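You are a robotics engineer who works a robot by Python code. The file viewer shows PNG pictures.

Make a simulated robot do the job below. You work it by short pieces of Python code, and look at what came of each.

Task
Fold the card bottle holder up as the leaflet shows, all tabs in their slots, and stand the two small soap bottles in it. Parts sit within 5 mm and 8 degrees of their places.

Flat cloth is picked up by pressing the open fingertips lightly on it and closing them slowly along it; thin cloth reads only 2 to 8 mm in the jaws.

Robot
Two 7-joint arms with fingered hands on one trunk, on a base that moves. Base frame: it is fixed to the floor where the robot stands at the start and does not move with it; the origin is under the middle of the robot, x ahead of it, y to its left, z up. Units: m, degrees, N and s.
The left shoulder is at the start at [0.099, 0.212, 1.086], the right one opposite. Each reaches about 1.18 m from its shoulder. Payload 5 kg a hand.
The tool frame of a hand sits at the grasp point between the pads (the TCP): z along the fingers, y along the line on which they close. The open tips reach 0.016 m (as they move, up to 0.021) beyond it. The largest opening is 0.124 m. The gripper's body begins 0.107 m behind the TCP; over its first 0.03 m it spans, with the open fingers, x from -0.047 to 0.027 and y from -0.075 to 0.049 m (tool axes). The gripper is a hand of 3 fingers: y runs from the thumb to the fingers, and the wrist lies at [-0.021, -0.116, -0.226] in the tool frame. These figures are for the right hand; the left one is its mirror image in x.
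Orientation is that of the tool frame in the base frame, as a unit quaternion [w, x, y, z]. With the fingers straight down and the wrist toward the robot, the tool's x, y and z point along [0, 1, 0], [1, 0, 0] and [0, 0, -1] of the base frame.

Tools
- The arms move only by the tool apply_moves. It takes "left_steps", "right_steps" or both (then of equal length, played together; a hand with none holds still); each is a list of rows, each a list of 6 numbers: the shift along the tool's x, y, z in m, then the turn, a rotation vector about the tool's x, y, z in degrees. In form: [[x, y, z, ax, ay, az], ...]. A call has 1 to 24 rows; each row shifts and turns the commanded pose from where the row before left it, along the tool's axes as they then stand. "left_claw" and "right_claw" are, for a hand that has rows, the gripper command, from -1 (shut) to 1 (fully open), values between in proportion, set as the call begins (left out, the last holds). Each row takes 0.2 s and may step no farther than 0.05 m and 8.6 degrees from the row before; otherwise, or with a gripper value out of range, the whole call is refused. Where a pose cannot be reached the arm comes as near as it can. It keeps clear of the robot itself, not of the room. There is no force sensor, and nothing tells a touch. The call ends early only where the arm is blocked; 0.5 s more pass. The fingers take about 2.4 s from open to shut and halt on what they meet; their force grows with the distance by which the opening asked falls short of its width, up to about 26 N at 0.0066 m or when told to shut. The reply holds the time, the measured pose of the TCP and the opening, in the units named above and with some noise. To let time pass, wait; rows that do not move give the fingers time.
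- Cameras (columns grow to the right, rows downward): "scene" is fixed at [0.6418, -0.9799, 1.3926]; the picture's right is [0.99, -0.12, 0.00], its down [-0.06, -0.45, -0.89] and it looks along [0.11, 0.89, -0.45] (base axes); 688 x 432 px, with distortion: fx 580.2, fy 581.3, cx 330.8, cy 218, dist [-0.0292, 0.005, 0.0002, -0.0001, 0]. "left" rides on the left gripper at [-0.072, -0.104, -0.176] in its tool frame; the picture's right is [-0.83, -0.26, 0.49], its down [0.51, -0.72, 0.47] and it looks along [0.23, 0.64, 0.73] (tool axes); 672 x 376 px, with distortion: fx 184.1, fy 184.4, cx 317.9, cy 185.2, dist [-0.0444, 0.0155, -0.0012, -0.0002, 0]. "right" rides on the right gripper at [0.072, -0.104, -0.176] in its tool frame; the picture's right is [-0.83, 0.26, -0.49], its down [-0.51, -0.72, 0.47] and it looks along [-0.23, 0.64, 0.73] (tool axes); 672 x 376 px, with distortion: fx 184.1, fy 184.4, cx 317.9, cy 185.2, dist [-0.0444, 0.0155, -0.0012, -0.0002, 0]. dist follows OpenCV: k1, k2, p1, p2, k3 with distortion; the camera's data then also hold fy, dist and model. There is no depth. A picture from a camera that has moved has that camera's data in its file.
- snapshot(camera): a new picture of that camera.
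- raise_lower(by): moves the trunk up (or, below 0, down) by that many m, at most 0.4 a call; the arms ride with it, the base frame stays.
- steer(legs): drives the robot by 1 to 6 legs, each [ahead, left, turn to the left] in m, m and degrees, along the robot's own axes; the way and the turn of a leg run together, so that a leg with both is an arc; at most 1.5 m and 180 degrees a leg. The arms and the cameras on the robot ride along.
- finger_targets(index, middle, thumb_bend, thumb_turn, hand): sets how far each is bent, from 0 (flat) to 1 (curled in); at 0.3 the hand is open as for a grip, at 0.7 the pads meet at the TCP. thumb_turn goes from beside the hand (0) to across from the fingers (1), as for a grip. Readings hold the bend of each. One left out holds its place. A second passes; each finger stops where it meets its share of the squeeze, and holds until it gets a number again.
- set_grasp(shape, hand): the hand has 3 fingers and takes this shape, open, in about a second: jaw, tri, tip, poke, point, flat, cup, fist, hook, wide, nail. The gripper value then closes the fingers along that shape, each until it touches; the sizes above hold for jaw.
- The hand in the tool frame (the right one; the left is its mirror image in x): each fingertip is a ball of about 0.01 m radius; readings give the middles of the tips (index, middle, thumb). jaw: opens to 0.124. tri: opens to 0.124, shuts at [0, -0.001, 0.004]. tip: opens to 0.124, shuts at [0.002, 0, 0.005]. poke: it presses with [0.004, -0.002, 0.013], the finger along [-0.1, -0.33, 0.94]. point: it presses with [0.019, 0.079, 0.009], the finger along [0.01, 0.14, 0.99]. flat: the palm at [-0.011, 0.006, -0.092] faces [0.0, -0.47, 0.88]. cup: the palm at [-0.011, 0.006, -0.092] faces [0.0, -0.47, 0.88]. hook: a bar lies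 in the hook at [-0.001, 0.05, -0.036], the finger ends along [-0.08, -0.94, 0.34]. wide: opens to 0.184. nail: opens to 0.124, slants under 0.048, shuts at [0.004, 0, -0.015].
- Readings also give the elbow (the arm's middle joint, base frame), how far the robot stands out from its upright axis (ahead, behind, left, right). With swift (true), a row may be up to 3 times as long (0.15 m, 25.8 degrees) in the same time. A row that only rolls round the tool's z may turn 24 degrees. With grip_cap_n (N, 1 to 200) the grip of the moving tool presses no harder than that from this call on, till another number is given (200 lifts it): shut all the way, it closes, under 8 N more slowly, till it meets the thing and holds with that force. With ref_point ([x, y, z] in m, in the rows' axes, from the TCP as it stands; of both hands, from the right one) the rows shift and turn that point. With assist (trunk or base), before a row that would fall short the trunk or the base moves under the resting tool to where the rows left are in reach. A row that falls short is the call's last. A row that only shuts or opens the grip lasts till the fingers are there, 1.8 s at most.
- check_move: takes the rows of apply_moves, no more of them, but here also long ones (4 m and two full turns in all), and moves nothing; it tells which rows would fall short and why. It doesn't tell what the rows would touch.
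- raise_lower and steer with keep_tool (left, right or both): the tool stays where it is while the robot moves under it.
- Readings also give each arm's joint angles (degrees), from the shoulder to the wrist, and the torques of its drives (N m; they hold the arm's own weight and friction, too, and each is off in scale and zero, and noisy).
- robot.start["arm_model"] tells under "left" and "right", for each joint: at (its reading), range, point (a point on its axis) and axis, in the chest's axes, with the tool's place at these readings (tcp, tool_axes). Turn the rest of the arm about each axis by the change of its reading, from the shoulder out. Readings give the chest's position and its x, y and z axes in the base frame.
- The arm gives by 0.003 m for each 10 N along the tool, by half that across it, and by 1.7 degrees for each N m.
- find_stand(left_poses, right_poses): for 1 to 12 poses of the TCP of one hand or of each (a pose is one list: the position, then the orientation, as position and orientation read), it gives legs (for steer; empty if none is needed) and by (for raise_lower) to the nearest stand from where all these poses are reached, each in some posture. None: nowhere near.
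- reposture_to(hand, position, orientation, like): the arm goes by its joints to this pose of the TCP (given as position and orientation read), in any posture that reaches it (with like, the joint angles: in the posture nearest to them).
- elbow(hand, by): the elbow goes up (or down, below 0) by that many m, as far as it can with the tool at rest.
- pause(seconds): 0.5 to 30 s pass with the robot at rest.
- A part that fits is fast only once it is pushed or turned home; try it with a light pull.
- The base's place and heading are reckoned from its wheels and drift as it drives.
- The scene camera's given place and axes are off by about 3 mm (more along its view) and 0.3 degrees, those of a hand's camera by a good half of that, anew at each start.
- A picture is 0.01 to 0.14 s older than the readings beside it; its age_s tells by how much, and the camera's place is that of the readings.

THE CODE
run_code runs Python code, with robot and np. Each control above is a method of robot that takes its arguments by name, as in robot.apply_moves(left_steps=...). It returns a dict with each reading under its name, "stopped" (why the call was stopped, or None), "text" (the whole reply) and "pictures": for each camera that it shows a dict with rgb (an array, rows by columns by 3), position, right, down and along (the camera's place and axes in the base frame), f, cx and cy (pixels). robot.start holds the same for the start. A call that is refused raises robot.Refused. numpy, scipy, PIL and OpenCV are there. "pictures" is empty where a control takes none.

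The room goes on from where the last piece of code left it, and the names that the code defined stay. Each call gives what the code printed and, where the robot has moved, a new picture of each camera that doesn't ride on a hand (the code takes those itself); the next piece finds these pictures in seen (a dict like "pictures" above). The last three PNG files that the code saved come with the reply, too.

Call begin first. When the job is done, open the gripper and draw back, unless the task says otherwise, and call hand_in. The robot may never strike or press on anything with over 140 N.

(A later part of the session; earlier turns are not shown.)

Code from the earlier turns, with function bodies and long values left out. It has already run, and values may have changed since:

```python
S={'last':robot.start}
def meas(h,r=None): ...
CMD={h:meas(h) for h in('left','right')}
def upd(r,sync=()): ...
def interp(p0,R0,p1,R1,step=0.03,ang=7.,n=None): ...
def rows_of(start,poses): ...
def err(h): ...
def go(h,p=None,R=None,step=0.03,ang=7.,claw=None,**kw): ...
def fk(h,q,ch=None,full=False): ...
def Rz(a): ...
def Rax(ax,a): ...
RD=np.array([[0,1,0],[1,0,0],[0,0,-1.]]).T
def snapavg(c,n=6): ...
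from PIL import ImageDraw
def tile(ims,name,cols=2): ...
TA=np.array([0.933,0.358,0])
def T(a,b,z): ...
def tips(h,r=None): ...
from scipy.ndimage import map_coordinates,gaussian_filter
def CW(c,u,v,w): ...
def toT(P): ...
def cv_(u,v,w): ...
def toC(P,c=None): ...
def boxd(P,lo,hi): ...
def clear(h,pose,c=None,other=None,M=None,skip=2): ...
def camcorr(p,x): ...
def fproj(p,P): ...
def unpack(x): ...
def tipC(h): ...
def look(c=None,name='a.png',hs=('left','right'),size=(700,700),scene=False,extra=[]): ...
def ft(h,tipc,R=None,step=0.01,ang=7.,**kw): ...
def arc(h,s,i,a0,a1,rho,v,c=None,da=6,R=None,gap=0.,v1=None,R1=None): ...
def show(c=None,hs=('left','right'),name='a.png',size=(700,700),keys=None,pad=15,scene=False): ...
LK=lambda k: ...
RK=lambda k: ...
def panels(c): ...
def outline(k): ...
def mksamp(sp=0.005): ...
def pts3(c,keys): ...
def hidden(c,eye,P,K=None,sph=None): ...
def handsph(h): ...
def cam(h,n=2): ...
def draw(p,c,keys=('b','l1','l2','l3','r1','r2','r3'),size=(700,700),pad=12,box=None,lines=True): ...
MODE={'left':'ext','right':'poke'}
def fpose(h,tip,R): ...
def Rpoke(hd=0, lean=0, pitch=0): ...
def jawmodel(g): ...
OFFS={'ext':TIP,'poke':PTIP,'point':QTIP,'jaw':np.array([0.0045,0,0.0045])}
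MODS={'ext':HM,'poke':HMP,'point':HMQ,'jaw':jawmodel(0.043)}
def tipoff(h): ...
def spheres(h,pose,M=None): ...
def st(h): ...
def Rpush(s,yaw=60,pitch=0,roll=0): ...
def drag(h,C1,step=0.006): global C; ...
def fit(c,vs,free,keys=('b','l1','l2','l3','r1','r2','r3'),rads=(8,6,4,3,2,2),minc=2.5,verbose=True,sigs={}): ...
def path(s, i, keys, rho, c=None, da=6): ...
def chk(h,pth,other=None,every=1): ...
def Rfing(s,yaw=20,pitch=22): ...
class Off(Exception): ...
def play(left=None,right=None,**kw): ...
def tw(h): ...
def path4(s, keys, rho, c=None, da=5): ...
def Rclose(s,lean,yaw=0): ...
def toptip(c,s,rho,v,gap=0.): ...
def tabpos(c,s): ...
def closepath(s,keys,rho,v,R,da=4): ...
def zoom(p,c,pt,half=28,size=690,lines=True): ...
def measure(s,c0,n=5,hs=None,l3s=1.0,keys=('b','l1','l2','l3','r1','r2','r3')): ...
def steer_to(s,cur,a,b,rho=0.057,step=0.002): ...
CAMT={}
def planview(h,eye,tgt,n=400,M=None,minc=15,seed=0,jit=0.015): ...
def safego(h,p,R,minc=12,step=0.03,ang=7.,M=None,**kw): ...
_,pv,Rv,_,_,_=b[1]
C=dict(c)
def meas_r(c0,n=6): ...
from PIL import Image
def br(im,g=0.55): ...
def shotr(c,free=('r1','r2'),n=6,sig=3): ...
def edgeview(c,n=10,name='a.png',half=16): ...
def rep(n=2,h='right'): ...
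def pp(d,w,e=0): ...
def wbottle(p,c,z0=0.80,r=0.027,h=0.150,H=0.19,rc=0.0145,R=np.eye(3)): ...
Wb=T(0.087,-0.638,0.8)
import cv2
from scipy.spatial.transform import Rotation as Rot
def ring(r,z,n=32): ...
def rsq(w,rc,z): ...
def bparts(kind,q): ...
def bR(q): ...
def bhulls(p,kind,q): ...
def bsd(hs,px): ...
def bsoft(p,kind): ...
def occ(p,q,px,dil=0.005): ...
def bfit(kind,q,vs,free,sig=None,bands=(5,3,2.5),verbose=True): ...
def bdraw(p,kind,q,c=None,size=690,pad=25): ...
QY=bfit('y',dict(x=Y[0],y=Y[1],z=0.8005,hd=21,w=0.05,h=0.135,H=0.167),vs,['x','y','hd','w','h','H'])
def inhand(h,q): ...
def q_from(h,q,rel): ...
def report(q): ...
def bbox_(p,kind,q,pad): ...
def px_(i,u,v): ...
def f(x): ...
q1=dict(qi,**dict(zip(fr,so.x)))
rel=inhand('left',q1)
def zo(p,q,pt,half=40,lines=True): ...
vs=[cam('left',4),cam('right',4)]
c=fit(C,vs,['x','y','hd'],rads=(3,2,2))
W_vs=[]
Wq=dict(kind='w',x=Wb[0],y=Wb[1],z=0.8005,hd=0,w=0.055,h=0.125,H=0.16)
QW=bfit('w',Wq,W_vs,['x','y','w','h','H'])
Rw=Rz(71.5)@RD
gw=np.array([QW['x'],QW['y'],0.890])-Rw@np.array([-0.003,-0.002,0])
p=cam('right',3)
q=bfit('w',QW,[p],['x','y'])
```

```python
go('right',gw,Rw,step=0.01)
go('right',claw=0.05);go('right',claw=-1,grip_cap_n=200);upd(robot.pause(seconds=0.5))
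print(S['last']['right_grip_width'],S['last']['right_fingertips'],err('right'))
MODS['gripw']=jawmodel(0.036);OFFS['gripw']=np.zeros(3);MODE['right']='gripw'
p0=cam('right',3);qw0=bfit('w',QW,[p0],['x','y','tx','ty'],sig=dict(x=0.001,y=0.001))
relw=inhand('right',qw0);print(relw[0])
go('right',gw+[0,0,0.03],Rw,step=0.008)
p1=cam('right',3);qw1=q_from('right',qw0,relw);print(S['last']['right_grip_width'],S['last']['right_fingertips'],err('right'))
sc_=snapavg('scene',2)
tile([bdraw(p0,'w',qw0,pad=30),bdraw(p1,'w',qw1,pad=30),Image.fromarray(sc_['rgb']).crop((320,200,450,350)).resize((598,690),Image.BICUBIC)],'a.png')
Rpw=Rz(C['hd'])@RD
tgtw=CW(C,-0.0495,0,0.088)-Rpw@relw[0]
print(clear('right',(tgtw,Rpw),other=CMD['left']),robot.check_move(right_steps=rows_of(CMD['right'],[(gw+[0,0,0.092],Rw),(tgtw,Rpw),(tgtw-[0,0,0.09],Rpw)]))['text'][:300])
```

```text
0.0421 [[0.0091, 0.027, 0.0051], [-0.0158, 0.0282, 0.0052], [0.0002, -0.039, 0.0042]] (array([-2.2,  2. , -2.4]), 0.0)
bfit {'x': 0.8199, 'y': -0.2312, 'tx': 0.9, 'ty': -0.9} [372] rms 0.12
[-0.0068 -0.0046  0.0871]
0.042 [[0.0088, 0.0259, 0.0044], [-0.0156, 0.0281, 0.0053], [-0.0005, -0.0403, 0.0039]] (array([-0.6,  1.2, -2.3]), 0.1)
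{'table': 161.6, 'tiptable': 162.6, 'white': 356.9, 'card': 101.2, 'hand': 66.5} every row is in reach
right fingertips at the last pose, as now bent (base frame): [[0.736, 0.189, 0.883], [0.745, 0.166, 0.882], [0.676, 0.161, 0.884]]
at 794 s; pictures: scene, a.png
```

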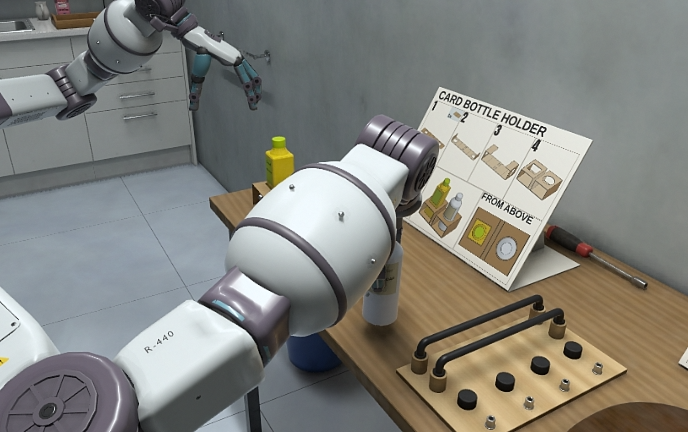

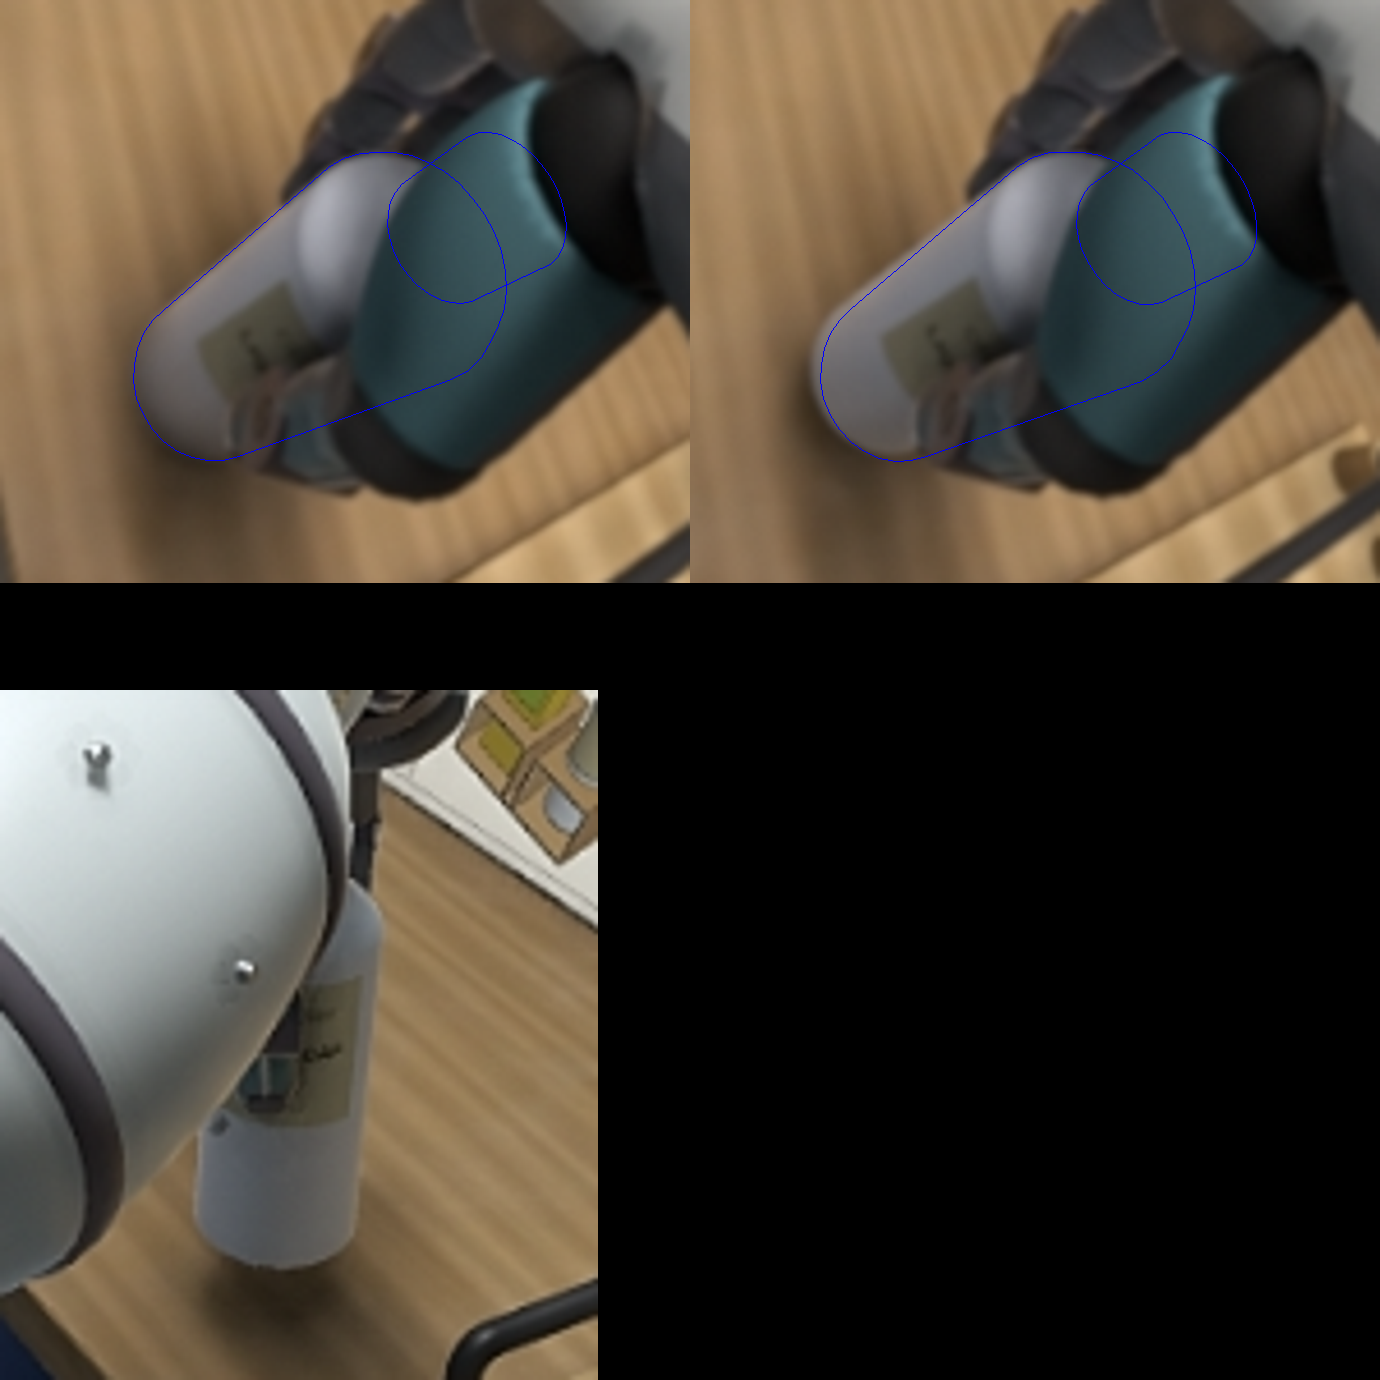

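```python
qw1=bfit('w',qw1,[p1],['x','y','tx','ty'],sig=dict(tx=2,ty=2));relw=inhand('right',qw1);print(relw[0])
tgtw=CW(C,-0.0495,0,0.088)-Rpw@relw[0]
p1_=np.r_[gw[:2],tgtw[2]+0.004]
play(right=interp(*CMD['right'],p1_,Rw,0.02,7)+interp(p1_,Rw,tgtw,Rpw,0.022,4))
vs=[cam('left',2),cam('right',2)]
qa=q_from('right',qw1,relw);report(qa)
qb=bfit('w',qa,vs,['x','y','z','tx','ty'],sig=dict(z=0.003));report(qb)
print(S['last']['right_grip_width'],S['last']['right_fingertips'],err('right'))
tile([bdraw(p,'w',qb,c=C,pad=45) for p in vs],'a.png')
```

```text
bfit {'x': 0.8175, 'y': -0.2305, 'tx': 2.9, 'ty': -0.3} [390] rms 0.06
[-0.0028 -0.0045  0.0871]
bottom [-48.5  -1.1  86.5] lean u,v deg [-0.6 -2.6] yaw -71.3
bfit {'x': 0.7126, 'y': 0.1624, 'z': 0.8897, 'tx': 0.5, 'ty': -2.5} [389, 383] rms 0.12
bottom [-50.7  -1.2  86.7] lean u,v deg [ 0.2 -2.5] yaw -71.3
0.0406 [[0.0084, 0.027, 0.0046], [-0.0165, 0.0279, 0.0056], [0.0014, -0.0391, 0.0038]] (array([-1. ,  0.6, -1.5]), 0.3)
at 799 s; pictures: scene, a.png
```

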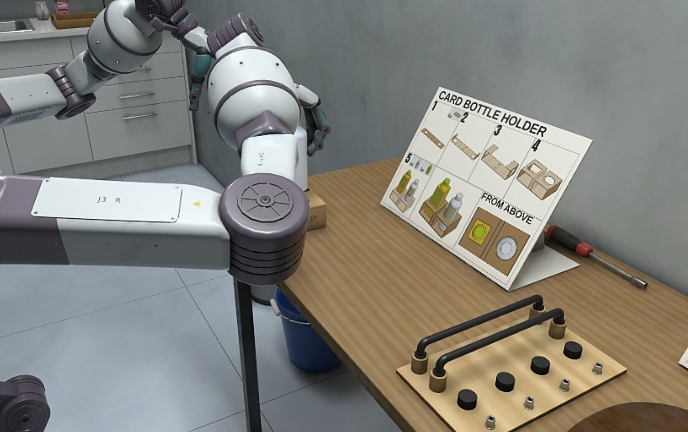

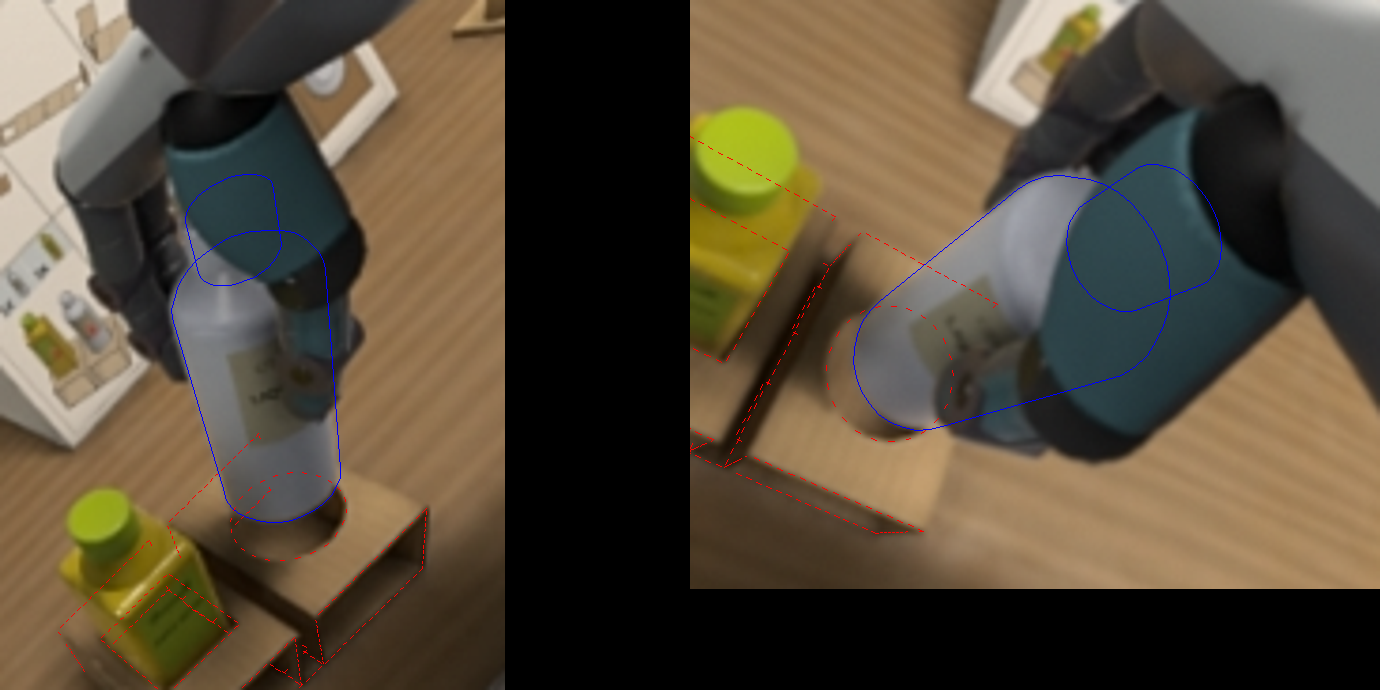

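```python
relw=inhand('right',qb)
ax=bR(qb)[:,2];rv=np.cross(ax,[0,0,1]);Rn=Rot.from_rotvec(rv).as_matrix()@meas('right')[1]
go('right',CW(C,-0.0499,0,0.061)-Rn@relw[0],Rn,step=0.006,ang=1.0)
vs=[cam('left',3),cam('right',3)]
qa=q_from('right',qb,relw);report(qa)
qc=bfit('w',qa,vs,['x','y','z','tx','ty'],sig=dict(z=0.002));report(qc);print(err('right'))
c=fit(C,vs,['x','y','hd'],rads=(3,2,2))
tile([zo(p,qc,(-0.05,0,0.06),half=36,lines=l) for l in(0,1) for p in vs],'a.png')
```

```text
bottom [-48.1  -0.5  60.6] lean u,v deg [-0.3 -0. ] yaw -71.3
bfit {'x': 0.7124, 'y': 0.1642, 'z': 0.8656, 'tx': 0.7, 'ty': 0.4} [364, 380] rms 0.13
bottom [-48.9  -0.9  62.6] lean u,v deg [-0.8  0.2] yaw -71.3
(array([-0.9,  1.1, -0.3]), 0.3)
fit {'x': 0.6987, 'y': 0.211, 'hd': '17.0±0.2'} n 465 med px 0.30 inl 0.70
at 801 s; pictures: scene, a.png
```

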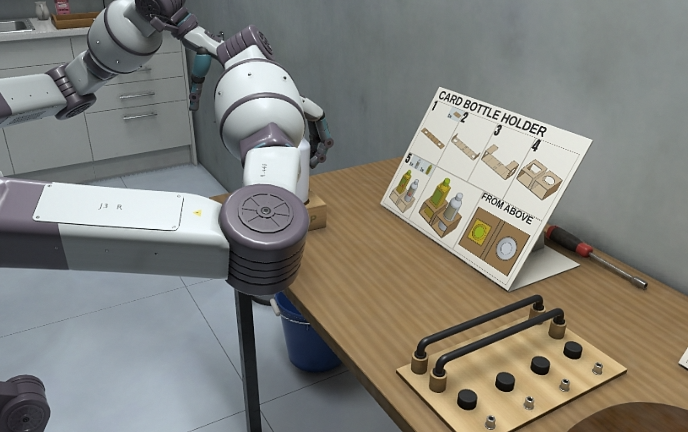

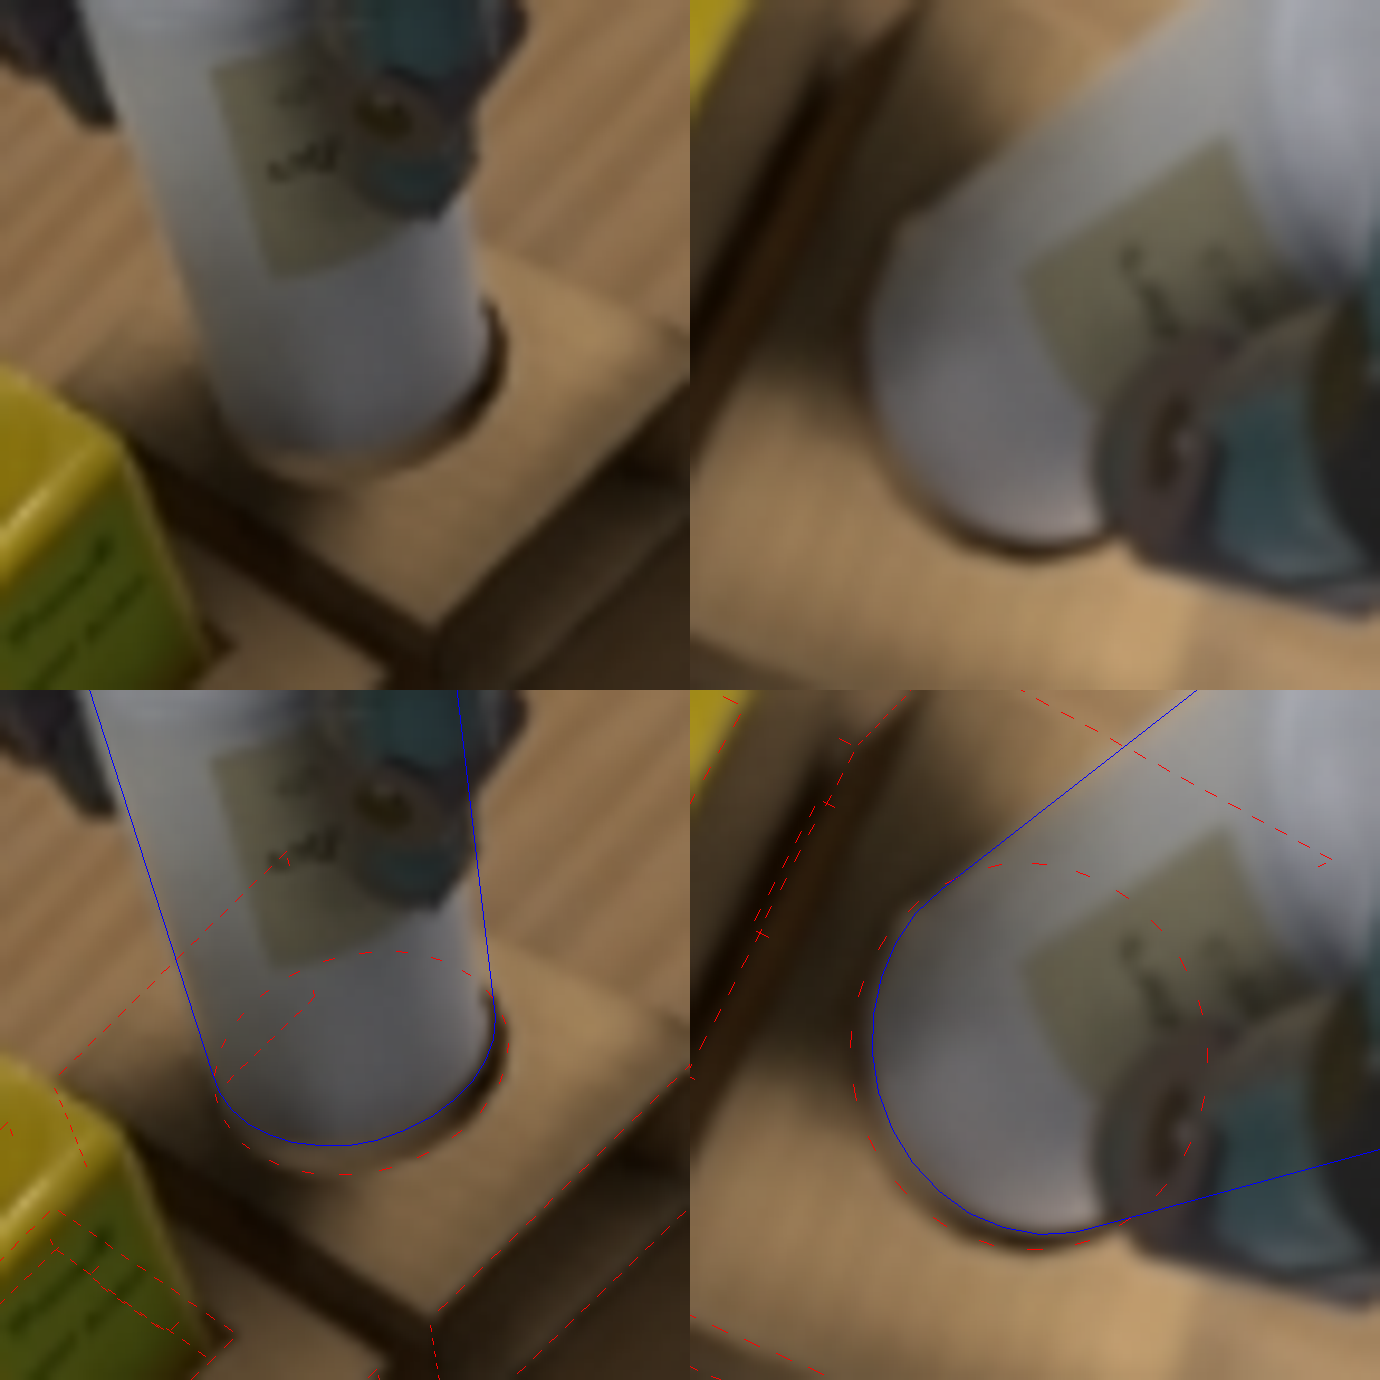

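```python
relw=inhand('right',qc);print(S['last']['right_joint torques'])
go('right',CMD['right'][0]+cv_(-0.0007,0.0005,-0.011),step=0.003);print(err('right'),S['last']['right_joint torques']);report(q_from('right',qc,relw))
if err('right')[0][2]<2.0:
    go('right',CMD['right'][0]+cv_(0.0003,0,-0.043),step=0.005);print(err('right'),S['last']['right_joint torques'])
qa=q_from('right',qc,relw);report(qa)
vs=[cam('left',3),cam('right',3)]
tile([zo(p,qa,(-0.05,0,0.06),half=50,lines=l) for l in(0,1) for p in vs],'a.png')
```

```text
[45.85, -0.96, 19.02, 2.51, -1.13, 0.75, 0.31]
(array([0.1, 2. , 1.4]), 0.3) [45.54, 0.1, 18.41, 0.98, -1.31, 0.93, 0.41]
bottom [-49.    0.9  53.3] lean u,v deg [-0.8  0.2] yaw -71.3
(array([-0.8,  1.4, -0. ]), 0.3) [45.37, -1.26, 19.2, 3.28, -1.44, 0.73, 0.36]
bottom [-49.1  -0.2   8.9] lean u,v deg [-0.8  0.2] yaw -71.2
at 805 s; pictures: scene, a.png
```

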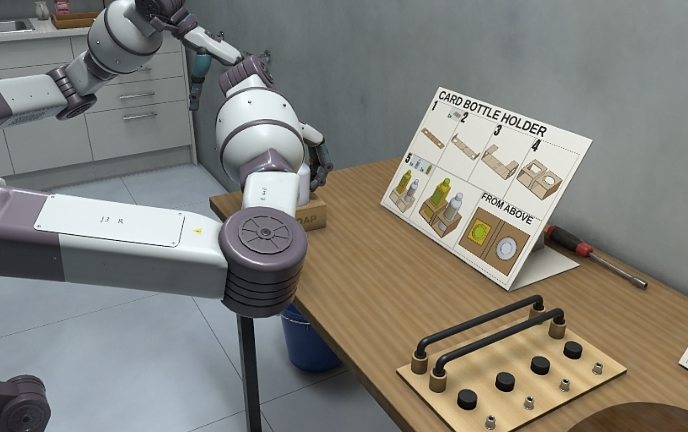

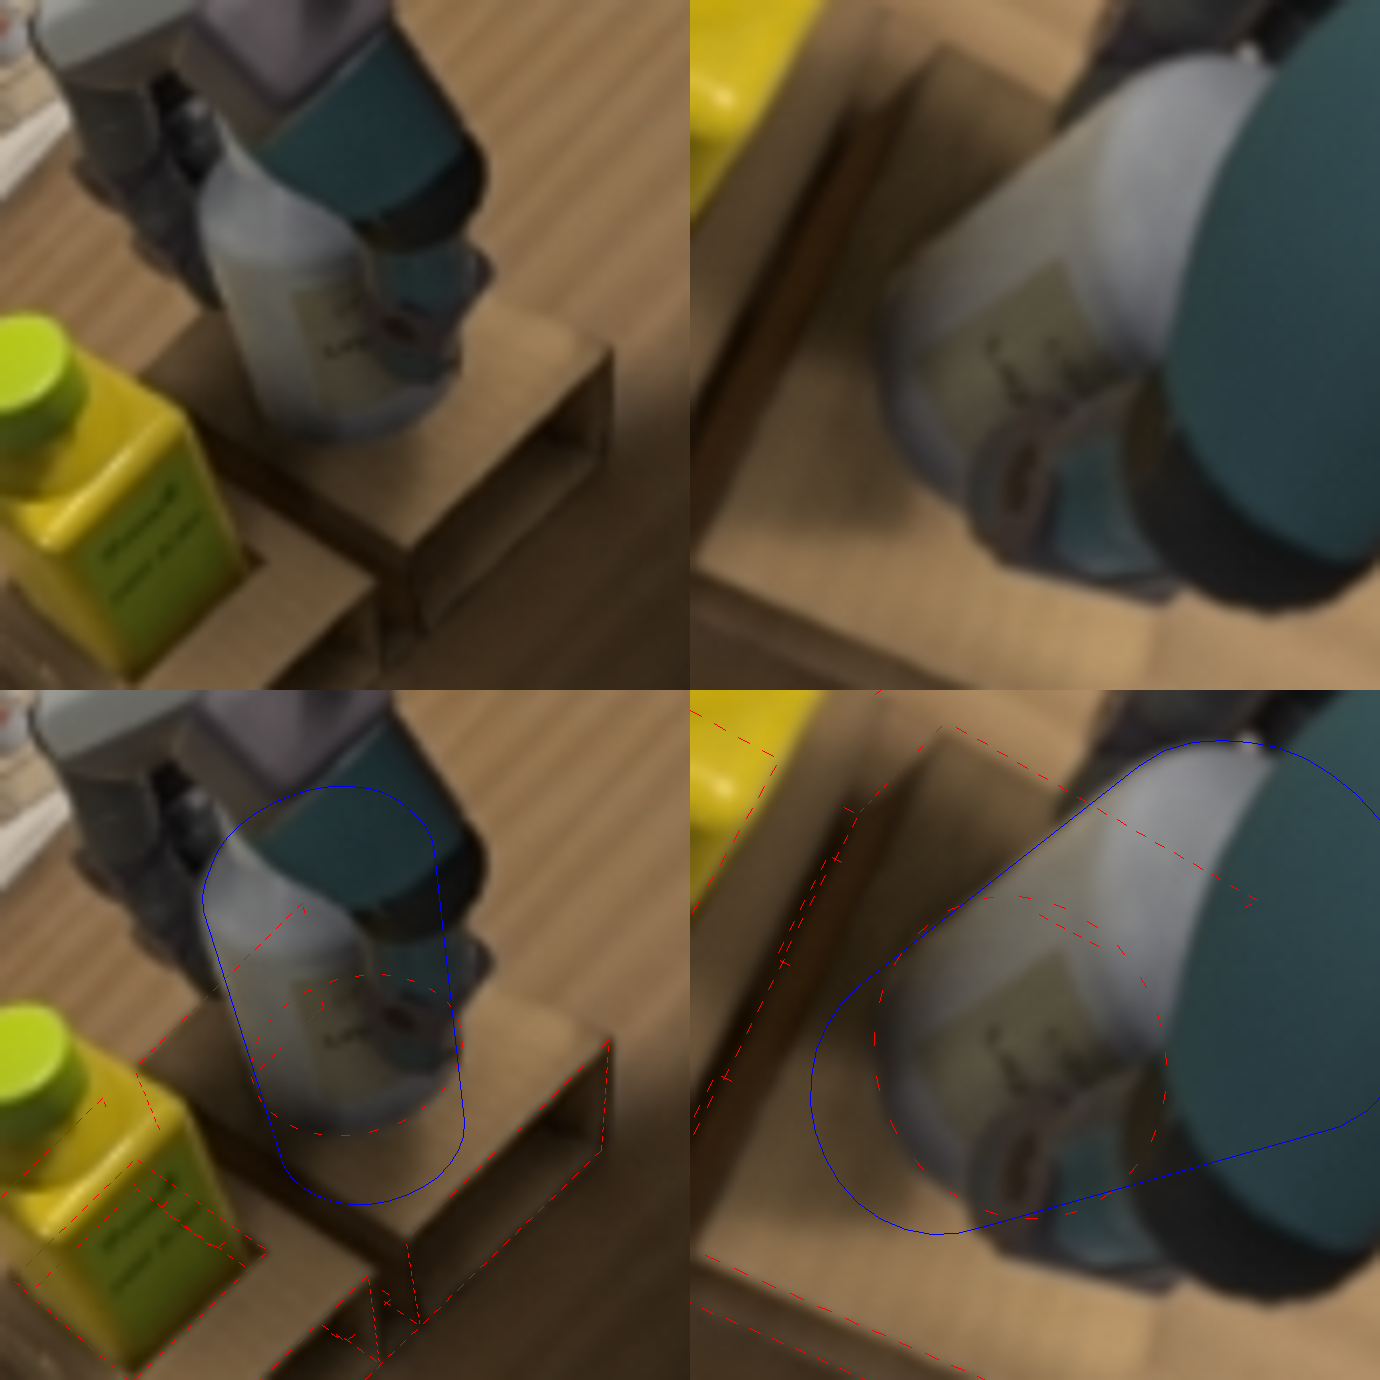

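```python
def unwrap(p,q,r=0.0276,a0=0,z0=0.05,z1=0.13,sc=4):
    az=np.radians(np.linspace(-100,100,200*sc+1)+a0);zs=np.linspace(z1,z0,300);R=Rot.from_rotvec(np.radians([q.get('tx',0),q.get('ty',0),0])).as_matrix()
    A,Z=np.meshgrid(az,zs);P=np.stack([r*np.cos(A),r*np.sin(A),Z],-1).reshape(-1,3)@R.T+[q['x'],q['y'],q['z']]
    uv=fproj(p,P);im=np.stack([map_coordinates(p['rgb'][...,ch].astype(float),[uv[:,1],uv[:,0]],order=3,mode='nearest') for ch in range(3)],-1).reshape(300,-1,3)
    im=Image.fromarray(np.clip(im*1.4,0,255).astype(np.uint8));d=ImageDraw.Draw(im)
    for a in range(-90,91,10): x=(a+100)*sc;d.line([(x,0),(x,25 if a else 300)],fill=(255,0,0));d.text((x+2,26),str(a),fill=(255,0,0))
    return im
ims=[unwrap(W_vs[1],QW,a0=71.5+180),unwrap(W_vs[2],QW,a0=71.5+180),unwrap(vs[0],qa,a0=C['hd']+180),unwrap(vs[1],qa,a0=C['hd']+180)]
tile(ims,'a.png',cols=1)
```

```text
at 805 s; pictures: a.png
```

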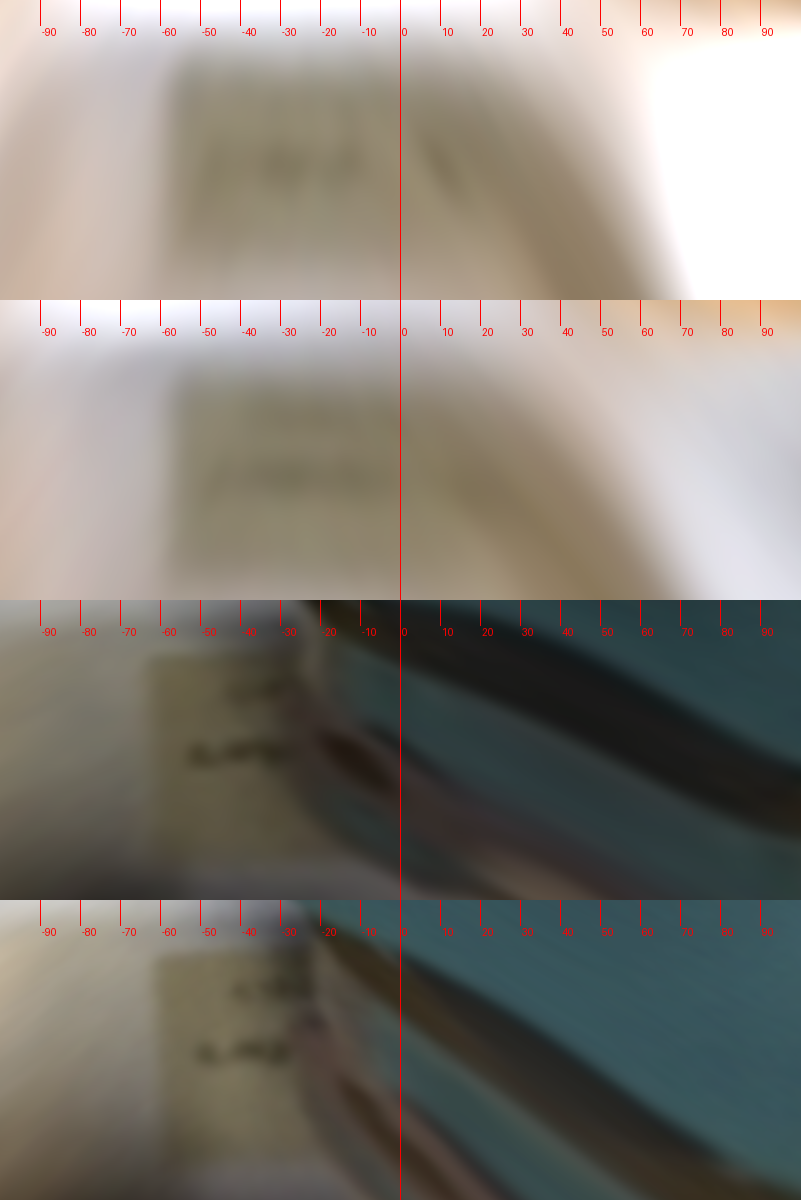

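```python
p_,R_=CMD['right'];O_=p_+R_@relw[0];Rn=Rz(6)@R_
go('right',O_-Rn@relw[0],Rn,ang=1.5);print(err('right'),S['last']['right_joint torques']);report(q_from('right',qc,relw))
go('right',CMD['right'][0]+cv_(0,0,-0.007),step=0.0025);print(err('right'),S['last']['right_joint torques']);report(q_from('right',qc,relw))
for i in range(4):
    if S['last']['right_joint torques'][0]<41.0 and err('right')[0][2]>2: break
    go('right',CMD['right'][0]+cv_(0,0,-0.002),step=0.001);print(err('right'),S['last']['right_joint torques']);report(q_from('right',qc,relw))
```

```text
(array([-1.2,  1.3,  0.5]), 0.2) [44.98, -0.22, 19.24, 2.17, -1.33, 1.1, 0.4]
bottom [-49.3  -0.5   9.5] lean u,v deg [-0.5  0.2] yaw -65.4
(array([-2. ,  0.7,  2.5]), 0.3) [42.66, 0.04, 16.49, 2.5, -1.13, 0.75, 0.14]
bottom [-49.4  -1.3   4.4] lean u,v deg [-0.7  0.1] yaw -65.3
(array([-2.2,  0.7,  4.1]), 0.3) [40.63, 0.82, 14.72, 1.21, -0.84, 0.44, 0.23]
bottom [-49.3  -1.5   4. ] lean u,v deg [-0.7  0.1] yaw -65.3
at 808 s; pictures: scene
```

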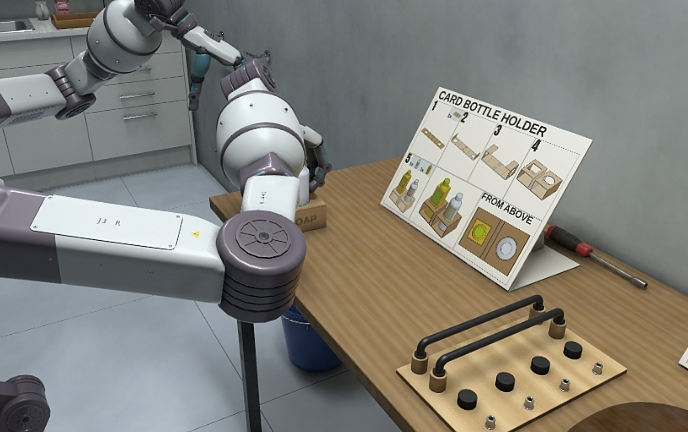

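```python
print(meas('right')[0])
go('right',CMD['right'][0]+cv_(0,0,0.002),step=0.002)
go('right',claw=0.1);go('right',claw=0.75);upd(robot.pause(seconds=0.6));print(S['last']['right_fingertips'])
MODE['right']='jaw'
go('right',CMD['right'][0]+[0,0,0.135],step=0.015)
go('right',T(0.08,-0.33,1.03),Rz(25)@RD,step=0.02,claw=1)
vs=[cam('left',4),cam('right',4)]
c=fit(C,vs,['x','y','hd'],rads=(3,2,2))
tile([draw(vs[0],c,pad=60,lines=0),draw(vs[1],c,pad=60,lines=0)],'a.png')
```

```text
[0.7182 0.1715 0.8917]
[[0.009, 0.0639, 0.0048], [-0.0164, 0.064, 0.0047], [-0.0006, -0.0646, 0.0039]]
fit {'x': 0.6989, 'y': 0.2117, 'hd': '16.9±0.2'} n 498 med px 0.36 inl 0.67
at 817 s; pictures: scene, a.png
```

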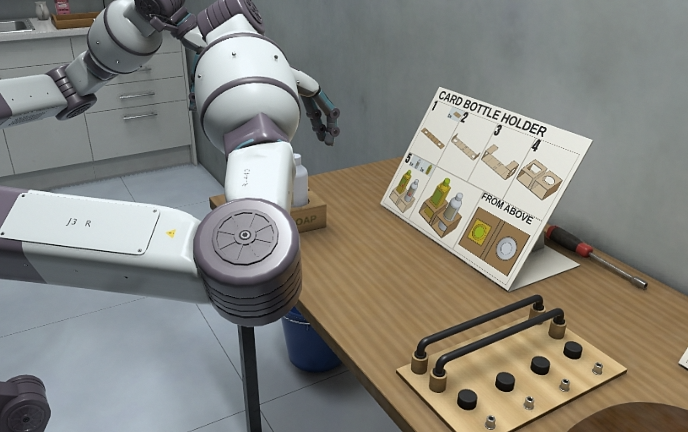

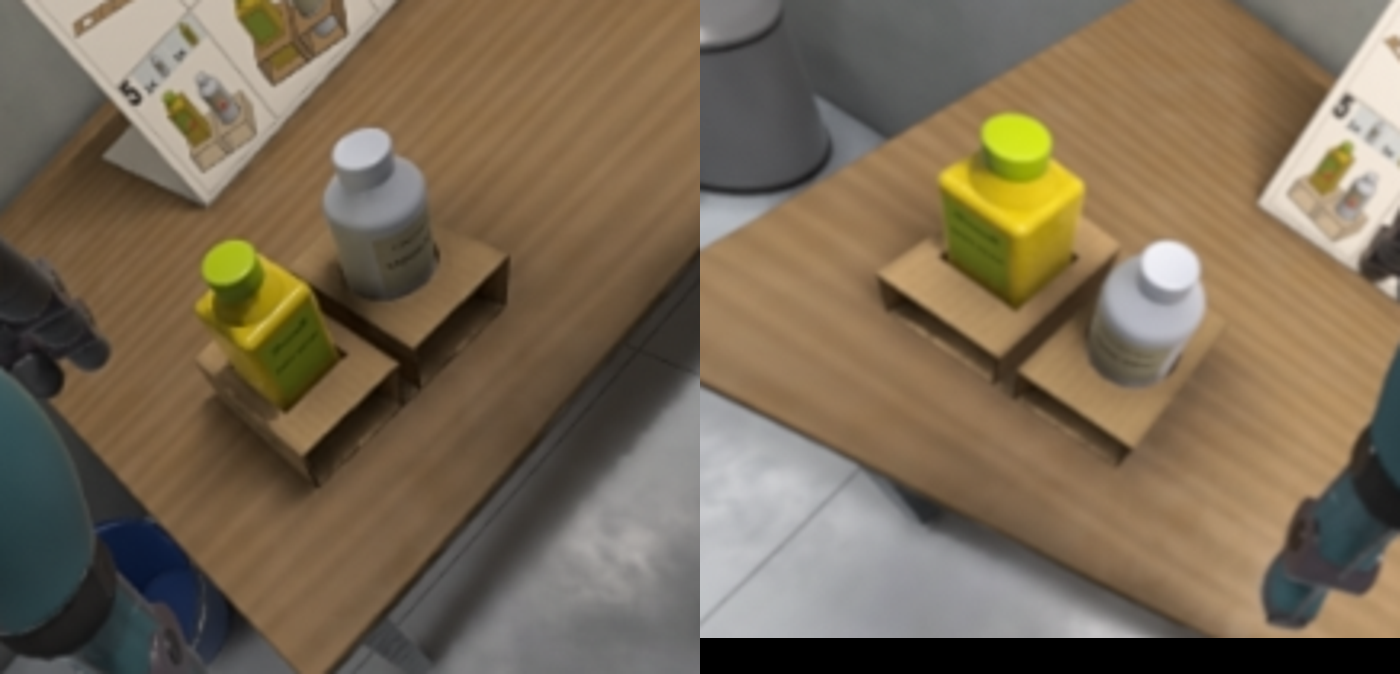

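```python
C.update(x=0.6989,y=0.2114,hd=17.0)
yq=dict(QY,x=CW(C,0.0463,0,0)[0],y=CW(C,0.0463,0,0)[1],z=0.803,hd=C['hd'],tx=0,ty=0)
wq=dict(QW,x=CW(C,-0.0495,0,0)[0],y=CW(C,-0.0495,0,0)[1],z=0.803,hd=C['hd'],tx=0,ty=0)
_bp=bparts
def bparts(kind,q):
    out=_bp(kind,q)
    if q.get('cut'):
        P=out[0];lo=P[(P[:,2]>0.002)&(P[:,2]<0.004)].copy();lo[:,2]=q['cut'];out[0]=np.vstack([lo,P[P[:,2]>0.05]])
    return out
def ignlow(p,q,r):
    m=np.zeros(p['rgb'].shape[:2],np.uint8);P=np.vstack([ring(r,0.045),ring(r,0.068)])+[q['x'],q['y'],q['z']]
    cv2.fillConvexPoly(m,cv2.convexHull(fproj(p,P).astype(np.int32)),1);top=np.zeros_like(m)
    return m>0
y2=bfit('y',dict(yq,cut=0.053),[dict(p,ign=ignlow(p,yq,0.036)) for p in vs],['x','y','hd'],bands=(3,2.5));report(y2)
w2=bfit('w',dict(wq,cut=0.053),[dict(p,ign=ignlow(p,wq,0.031)) for p in vs],['x','y'],bands=(3,2.5));report(w2)
tile([bdraw(p,k,q,c=C,pad=25) for k,q in(('y',y2),('w',w2)) for p in vs],'a.png')
tile([unwrap(p,w2,a0=C['hd']+180) for p in vs],'b.png',cols=1)
print(toT(pv),Rv.round(2))
```

```text
bfit {'x': 0.6876, 'y': 0.2566, 'hd': 14.8} [408, 564] rms 0.24
bottom [46.5  2.4  0. ] lean u,v deg [0. 0.] yaw -2.2
bfit {'x': 0.7119, 'y': 0.1647} [476, 438] rms 0.14
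bottom [-48.5  -1.2   0. ] lean u,v deg [0. 0.] yaw 0.0
[-0.0501 -0.2004  0.6522] [[ 0.64  0.76 -0.1 ]
 [ 0.57 -0.38  0.73]
 [ 0.52 -0.53 -0.67]]
at 817 s; pictures: a.png, b.png
```

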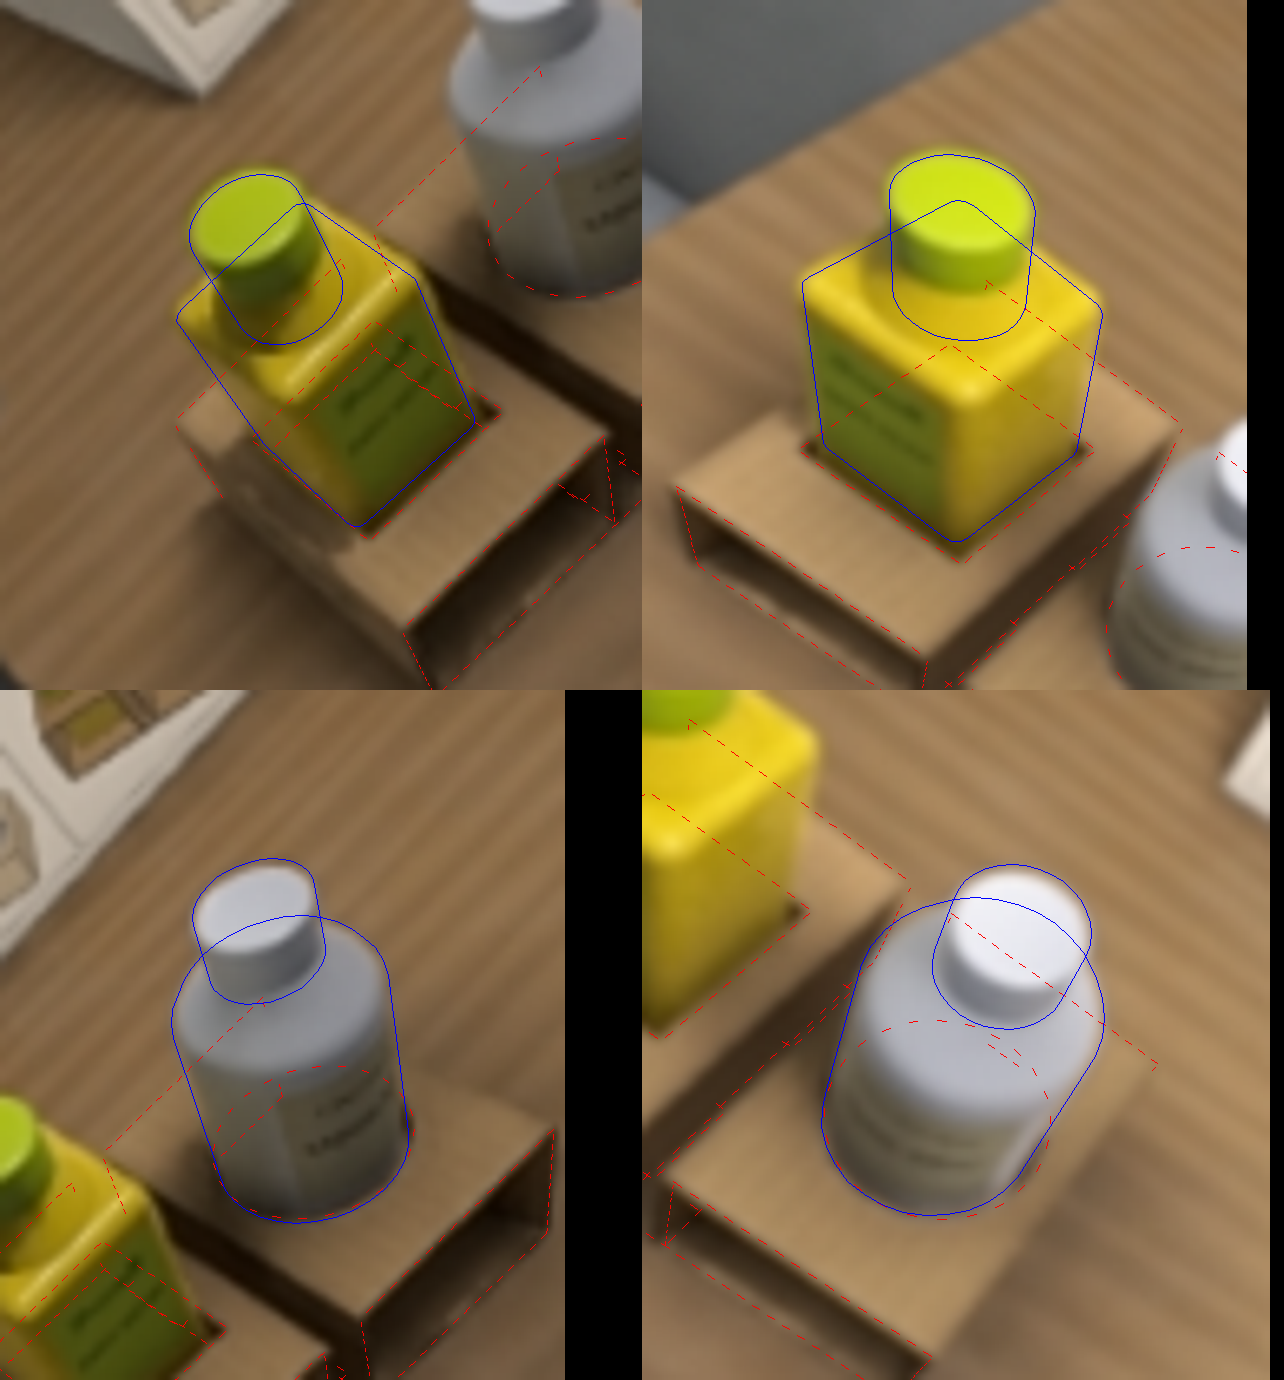

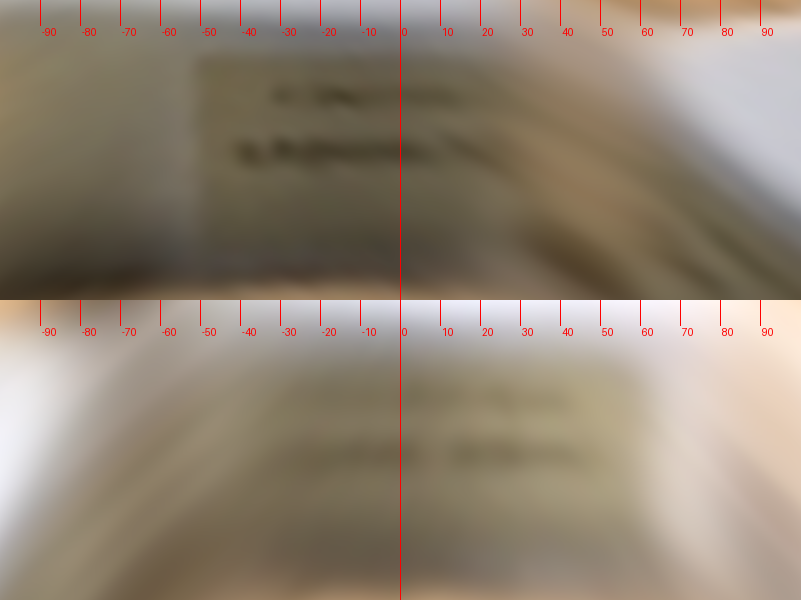

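```python
r=upd(robot.steer(legs=[[-0.14,0,0]]),sync=('left','right'))
print(toT(CMD['left'][0]),toT(CMD['right'][0]))
_clear=clear
def clear(h,pose,c=None,other=None,M=None,skip=2):
    o=_clear(h,pose,c,other,M,skip);o.pop('white');P,r=spheres(h,pose,M)
    o['bottles']=round(float((boxd(toC(P),[-0.08,-0.03,0],[0.075,0.03,0.17])-r).min())*1000,1);return o
best=planview('right',(-0.02,-0.19,0.05),(-0.005,-0.03,0.02),n=2500,minc=25)
for b in best[:4]: print(round(b[0]),toT(b[1]),b[3].round(),b[4],b[5].round(3))
```

```text
[-0.0833 -0.0211  1.0298] [-0.0564 -0.3275  1.0285]
98 [ 0.1003 -0.2948  0.9644] [ 117.   30. -101.  107.  -35.  -95.   57.] {'table': 52.0, 'tiptable': 202.8, 'card': 59.0, 'hand': 141.3, 'bottles': 29.8} [-0.025 -0.186  0.053]
104 [ 0.0299 -0.1959  0.6583] [ 71.  19. -55. 104.  -2. -88. 146.] {'table': 25.8, 'tiptable': 117.8, 'card': 97.5, 'hand': 184.5, 'bottles': 117.7} [-0.025 -0.192  0.05 ]
108 [ 0.087  -0.284   0.9662] [ 118.   27. -102.  107.  -33. -100.   53.] {'table': 56.2, 'tiptable': 202.3, 'card': 59.5, 'hand': 124.8, 'bottles': 29.3} [-0.01  -0.194  0.051]
111 [ 0.1097 -0.2731  0.958 ] [110.  33. -92. 109. -38. -81.  64.] {'table': 66.5, 'tiptable': 200.2, 'card': 38.8, 'hand': 135.2, 'bottles': 27.2} [-0.027 -0.198  0.061]
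at 819 s; pictures: scene
```

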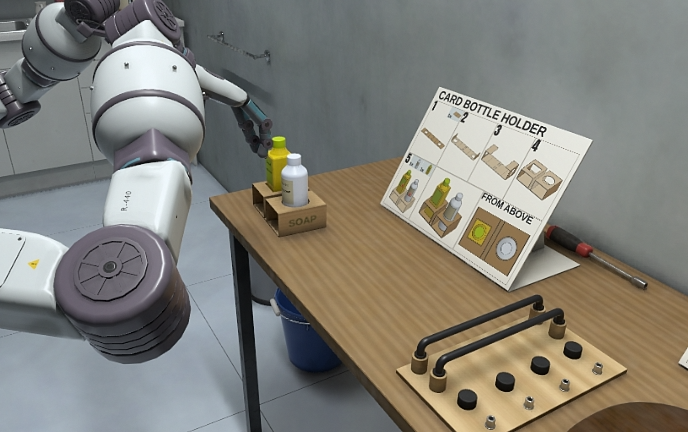

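```python
best=planview('right',(-0.02,-0.225,0.06),(-0.005,-0.03,0.03),n=3000,minc=55)
for b in best[:4]: print(round(b[0]),toT(b[1]),b[3].round(),b[4],b[5].round(3))
b=best[0];pA=b[1]-0.08*TA+[0,0,0.05]
for P0,P1 in ((CMD['right'],(pA,b[2])),((pA,b[2]),(b[1],b[2]))):
    cl=[clear('right',x,C,CMD['left'],skip=0) for x in interp(*P0,*P1,0.01,3)];print({k:min(c_[k] for c_ in cl) for k in cl[0]})
print(robot.check_move(right_steps=rows_of(CMD['right'],interp(*CMD['right'],pA,b[2],0.04,8)+interp(pA,b[2],b[1],b[2],0.03,8)))['text'][:400])
w_=fk('right',b[3],full=True)[2];print([toT(x).round(2) for x in w_])
```

```text
114 [ 0.0389 -0.2738  1.0048] [ 115.   28.  -97.  113.  -40. -101.   33.] {'table': 96.7, 'tiptable': 233.1, 'card': 114.9, 'hand': 95.2, 'bottles': 61.4} [-0.021 -0.233  0.065]
115 [ 0.058  -0.2677  0.9951] [ 116.   27.  -99.  111.  -38. -100.   43.] {'table': 84.8, 'tiptable': 228.1, 'card': 89.7, 'hand': 95.4, 'bottles': 55.1} [-0.01  -0.22   0.064]
115 [ 0.0681 -0.2546  1.0007] [ 121.   28. -104.  111.  -37.  -95.   44.] {'table': 80.7, 'tiptable': 230.0, 'card': 90.4, 'hand': 86.7, 'bottles': 56.8} [-0.018 -0.215  0.063]
119 [ 0.0426 -0.2831  0.9798] [ 112.   31.  -97.  114.  -44. -100.   60.] {'table': 99.7, 'tiptable': 227.0, 'card': 72.9, 'hand': 123.3, 'bottles': 57.3} [-0.01  -0.238  0.064]
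{'table': 191.0, 'tiptable': 215.7, 'card': 168.7, 'hand': 105.9, 'bottles': 97.4}
{'table': 96.7, 'tiptable': 233.1, 'card': 114.9, 'hand': 93.5, 'bottles': 61.4}
right hand would fall short: row 12 (row 12: joint 1, 3, 6 at its end (1 is at the shoulder); short by 0.003 m and 4.0 degrees; another posture of the arm reaches the last pose; with assist the robot looks for a place from which the rows are in reach)
right fingertips at the last pose, as now bent (base frame): [[0.671, 0.149, 1.043], [0.665, 0.135, 1.063], [0.632, 0.039, 0.959]]
[array([-0.68, -0.35,  1.09]), array([-0.68, -0.44,  1.09]), array([-0.56, -0.51,  1.06]), array([-0.25, -0.63,  0.99]), array([-0.21, -0.5 ,  0.97]), array([-0.19, -0.2 ,  0.93]), array([-0.14, -0.21,  0.95])]
at 819 s; pictures: scene
```

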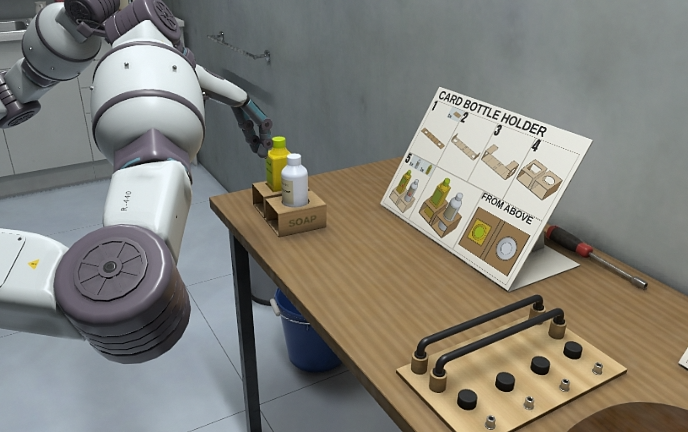

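```python
cands=[]
for hd in (0,10,20):
  for pit in (45,55,65):
    for eye in ((-0.04,-0.22,0.12),(-0.03,-0.24,0.10),(-0.06,-0.2,0.12)):
        R=Rz(hd)@Rax([0,1,0],-pit)@RD;p=CW(C,*eye)-R@CAMT['right'][0]
        cl=[clear('right',x,C,CMD['left'],skip=0) for x in interp(*CMD['right'],p,R,0.02,5)];m={k:min(c_[k] for c_ in cl) for k in cl[0]}
        if min(m.values())<40: continue
        t=robot.check_move(right_steps=rows_of(CMD['right'],interp(*CMD['right'],p,R,0.03,7)))['text']
        ok='would fall short' not in t
        print(hd,pit,eye,m,ok)
        if ok: cands.append((p,R,hd,pit,eye))
```

```text
0 65 (-0.04, -0.22, 0.12) {'table': 65.5, 'tiptable': 195.6, 'card': 60.1, 'hand': 149.5, 'bottles': 80.6} True
0 65 (-0.03, -0.24, 0.1) {'table': 45.5, 'tiptable': 175.6, 'card': 58.5, 'hand': 147.7, 'bottles': 69.3} True
0 65 (-0.06, -0.2, 0.12) {'table': 65.5, 'tiptable': 195.6, 'card': 75.0, 'hand': 153.3, 'bottles': 84.9} True
10 65 (-0.06, -0.2, 0.12) {'table': 65.5, 'tiptable': 195.6, 'card': 49.7, 'hand': 154.0, 'bottles': 60.7} True
at 819 s; pictures: scene
```

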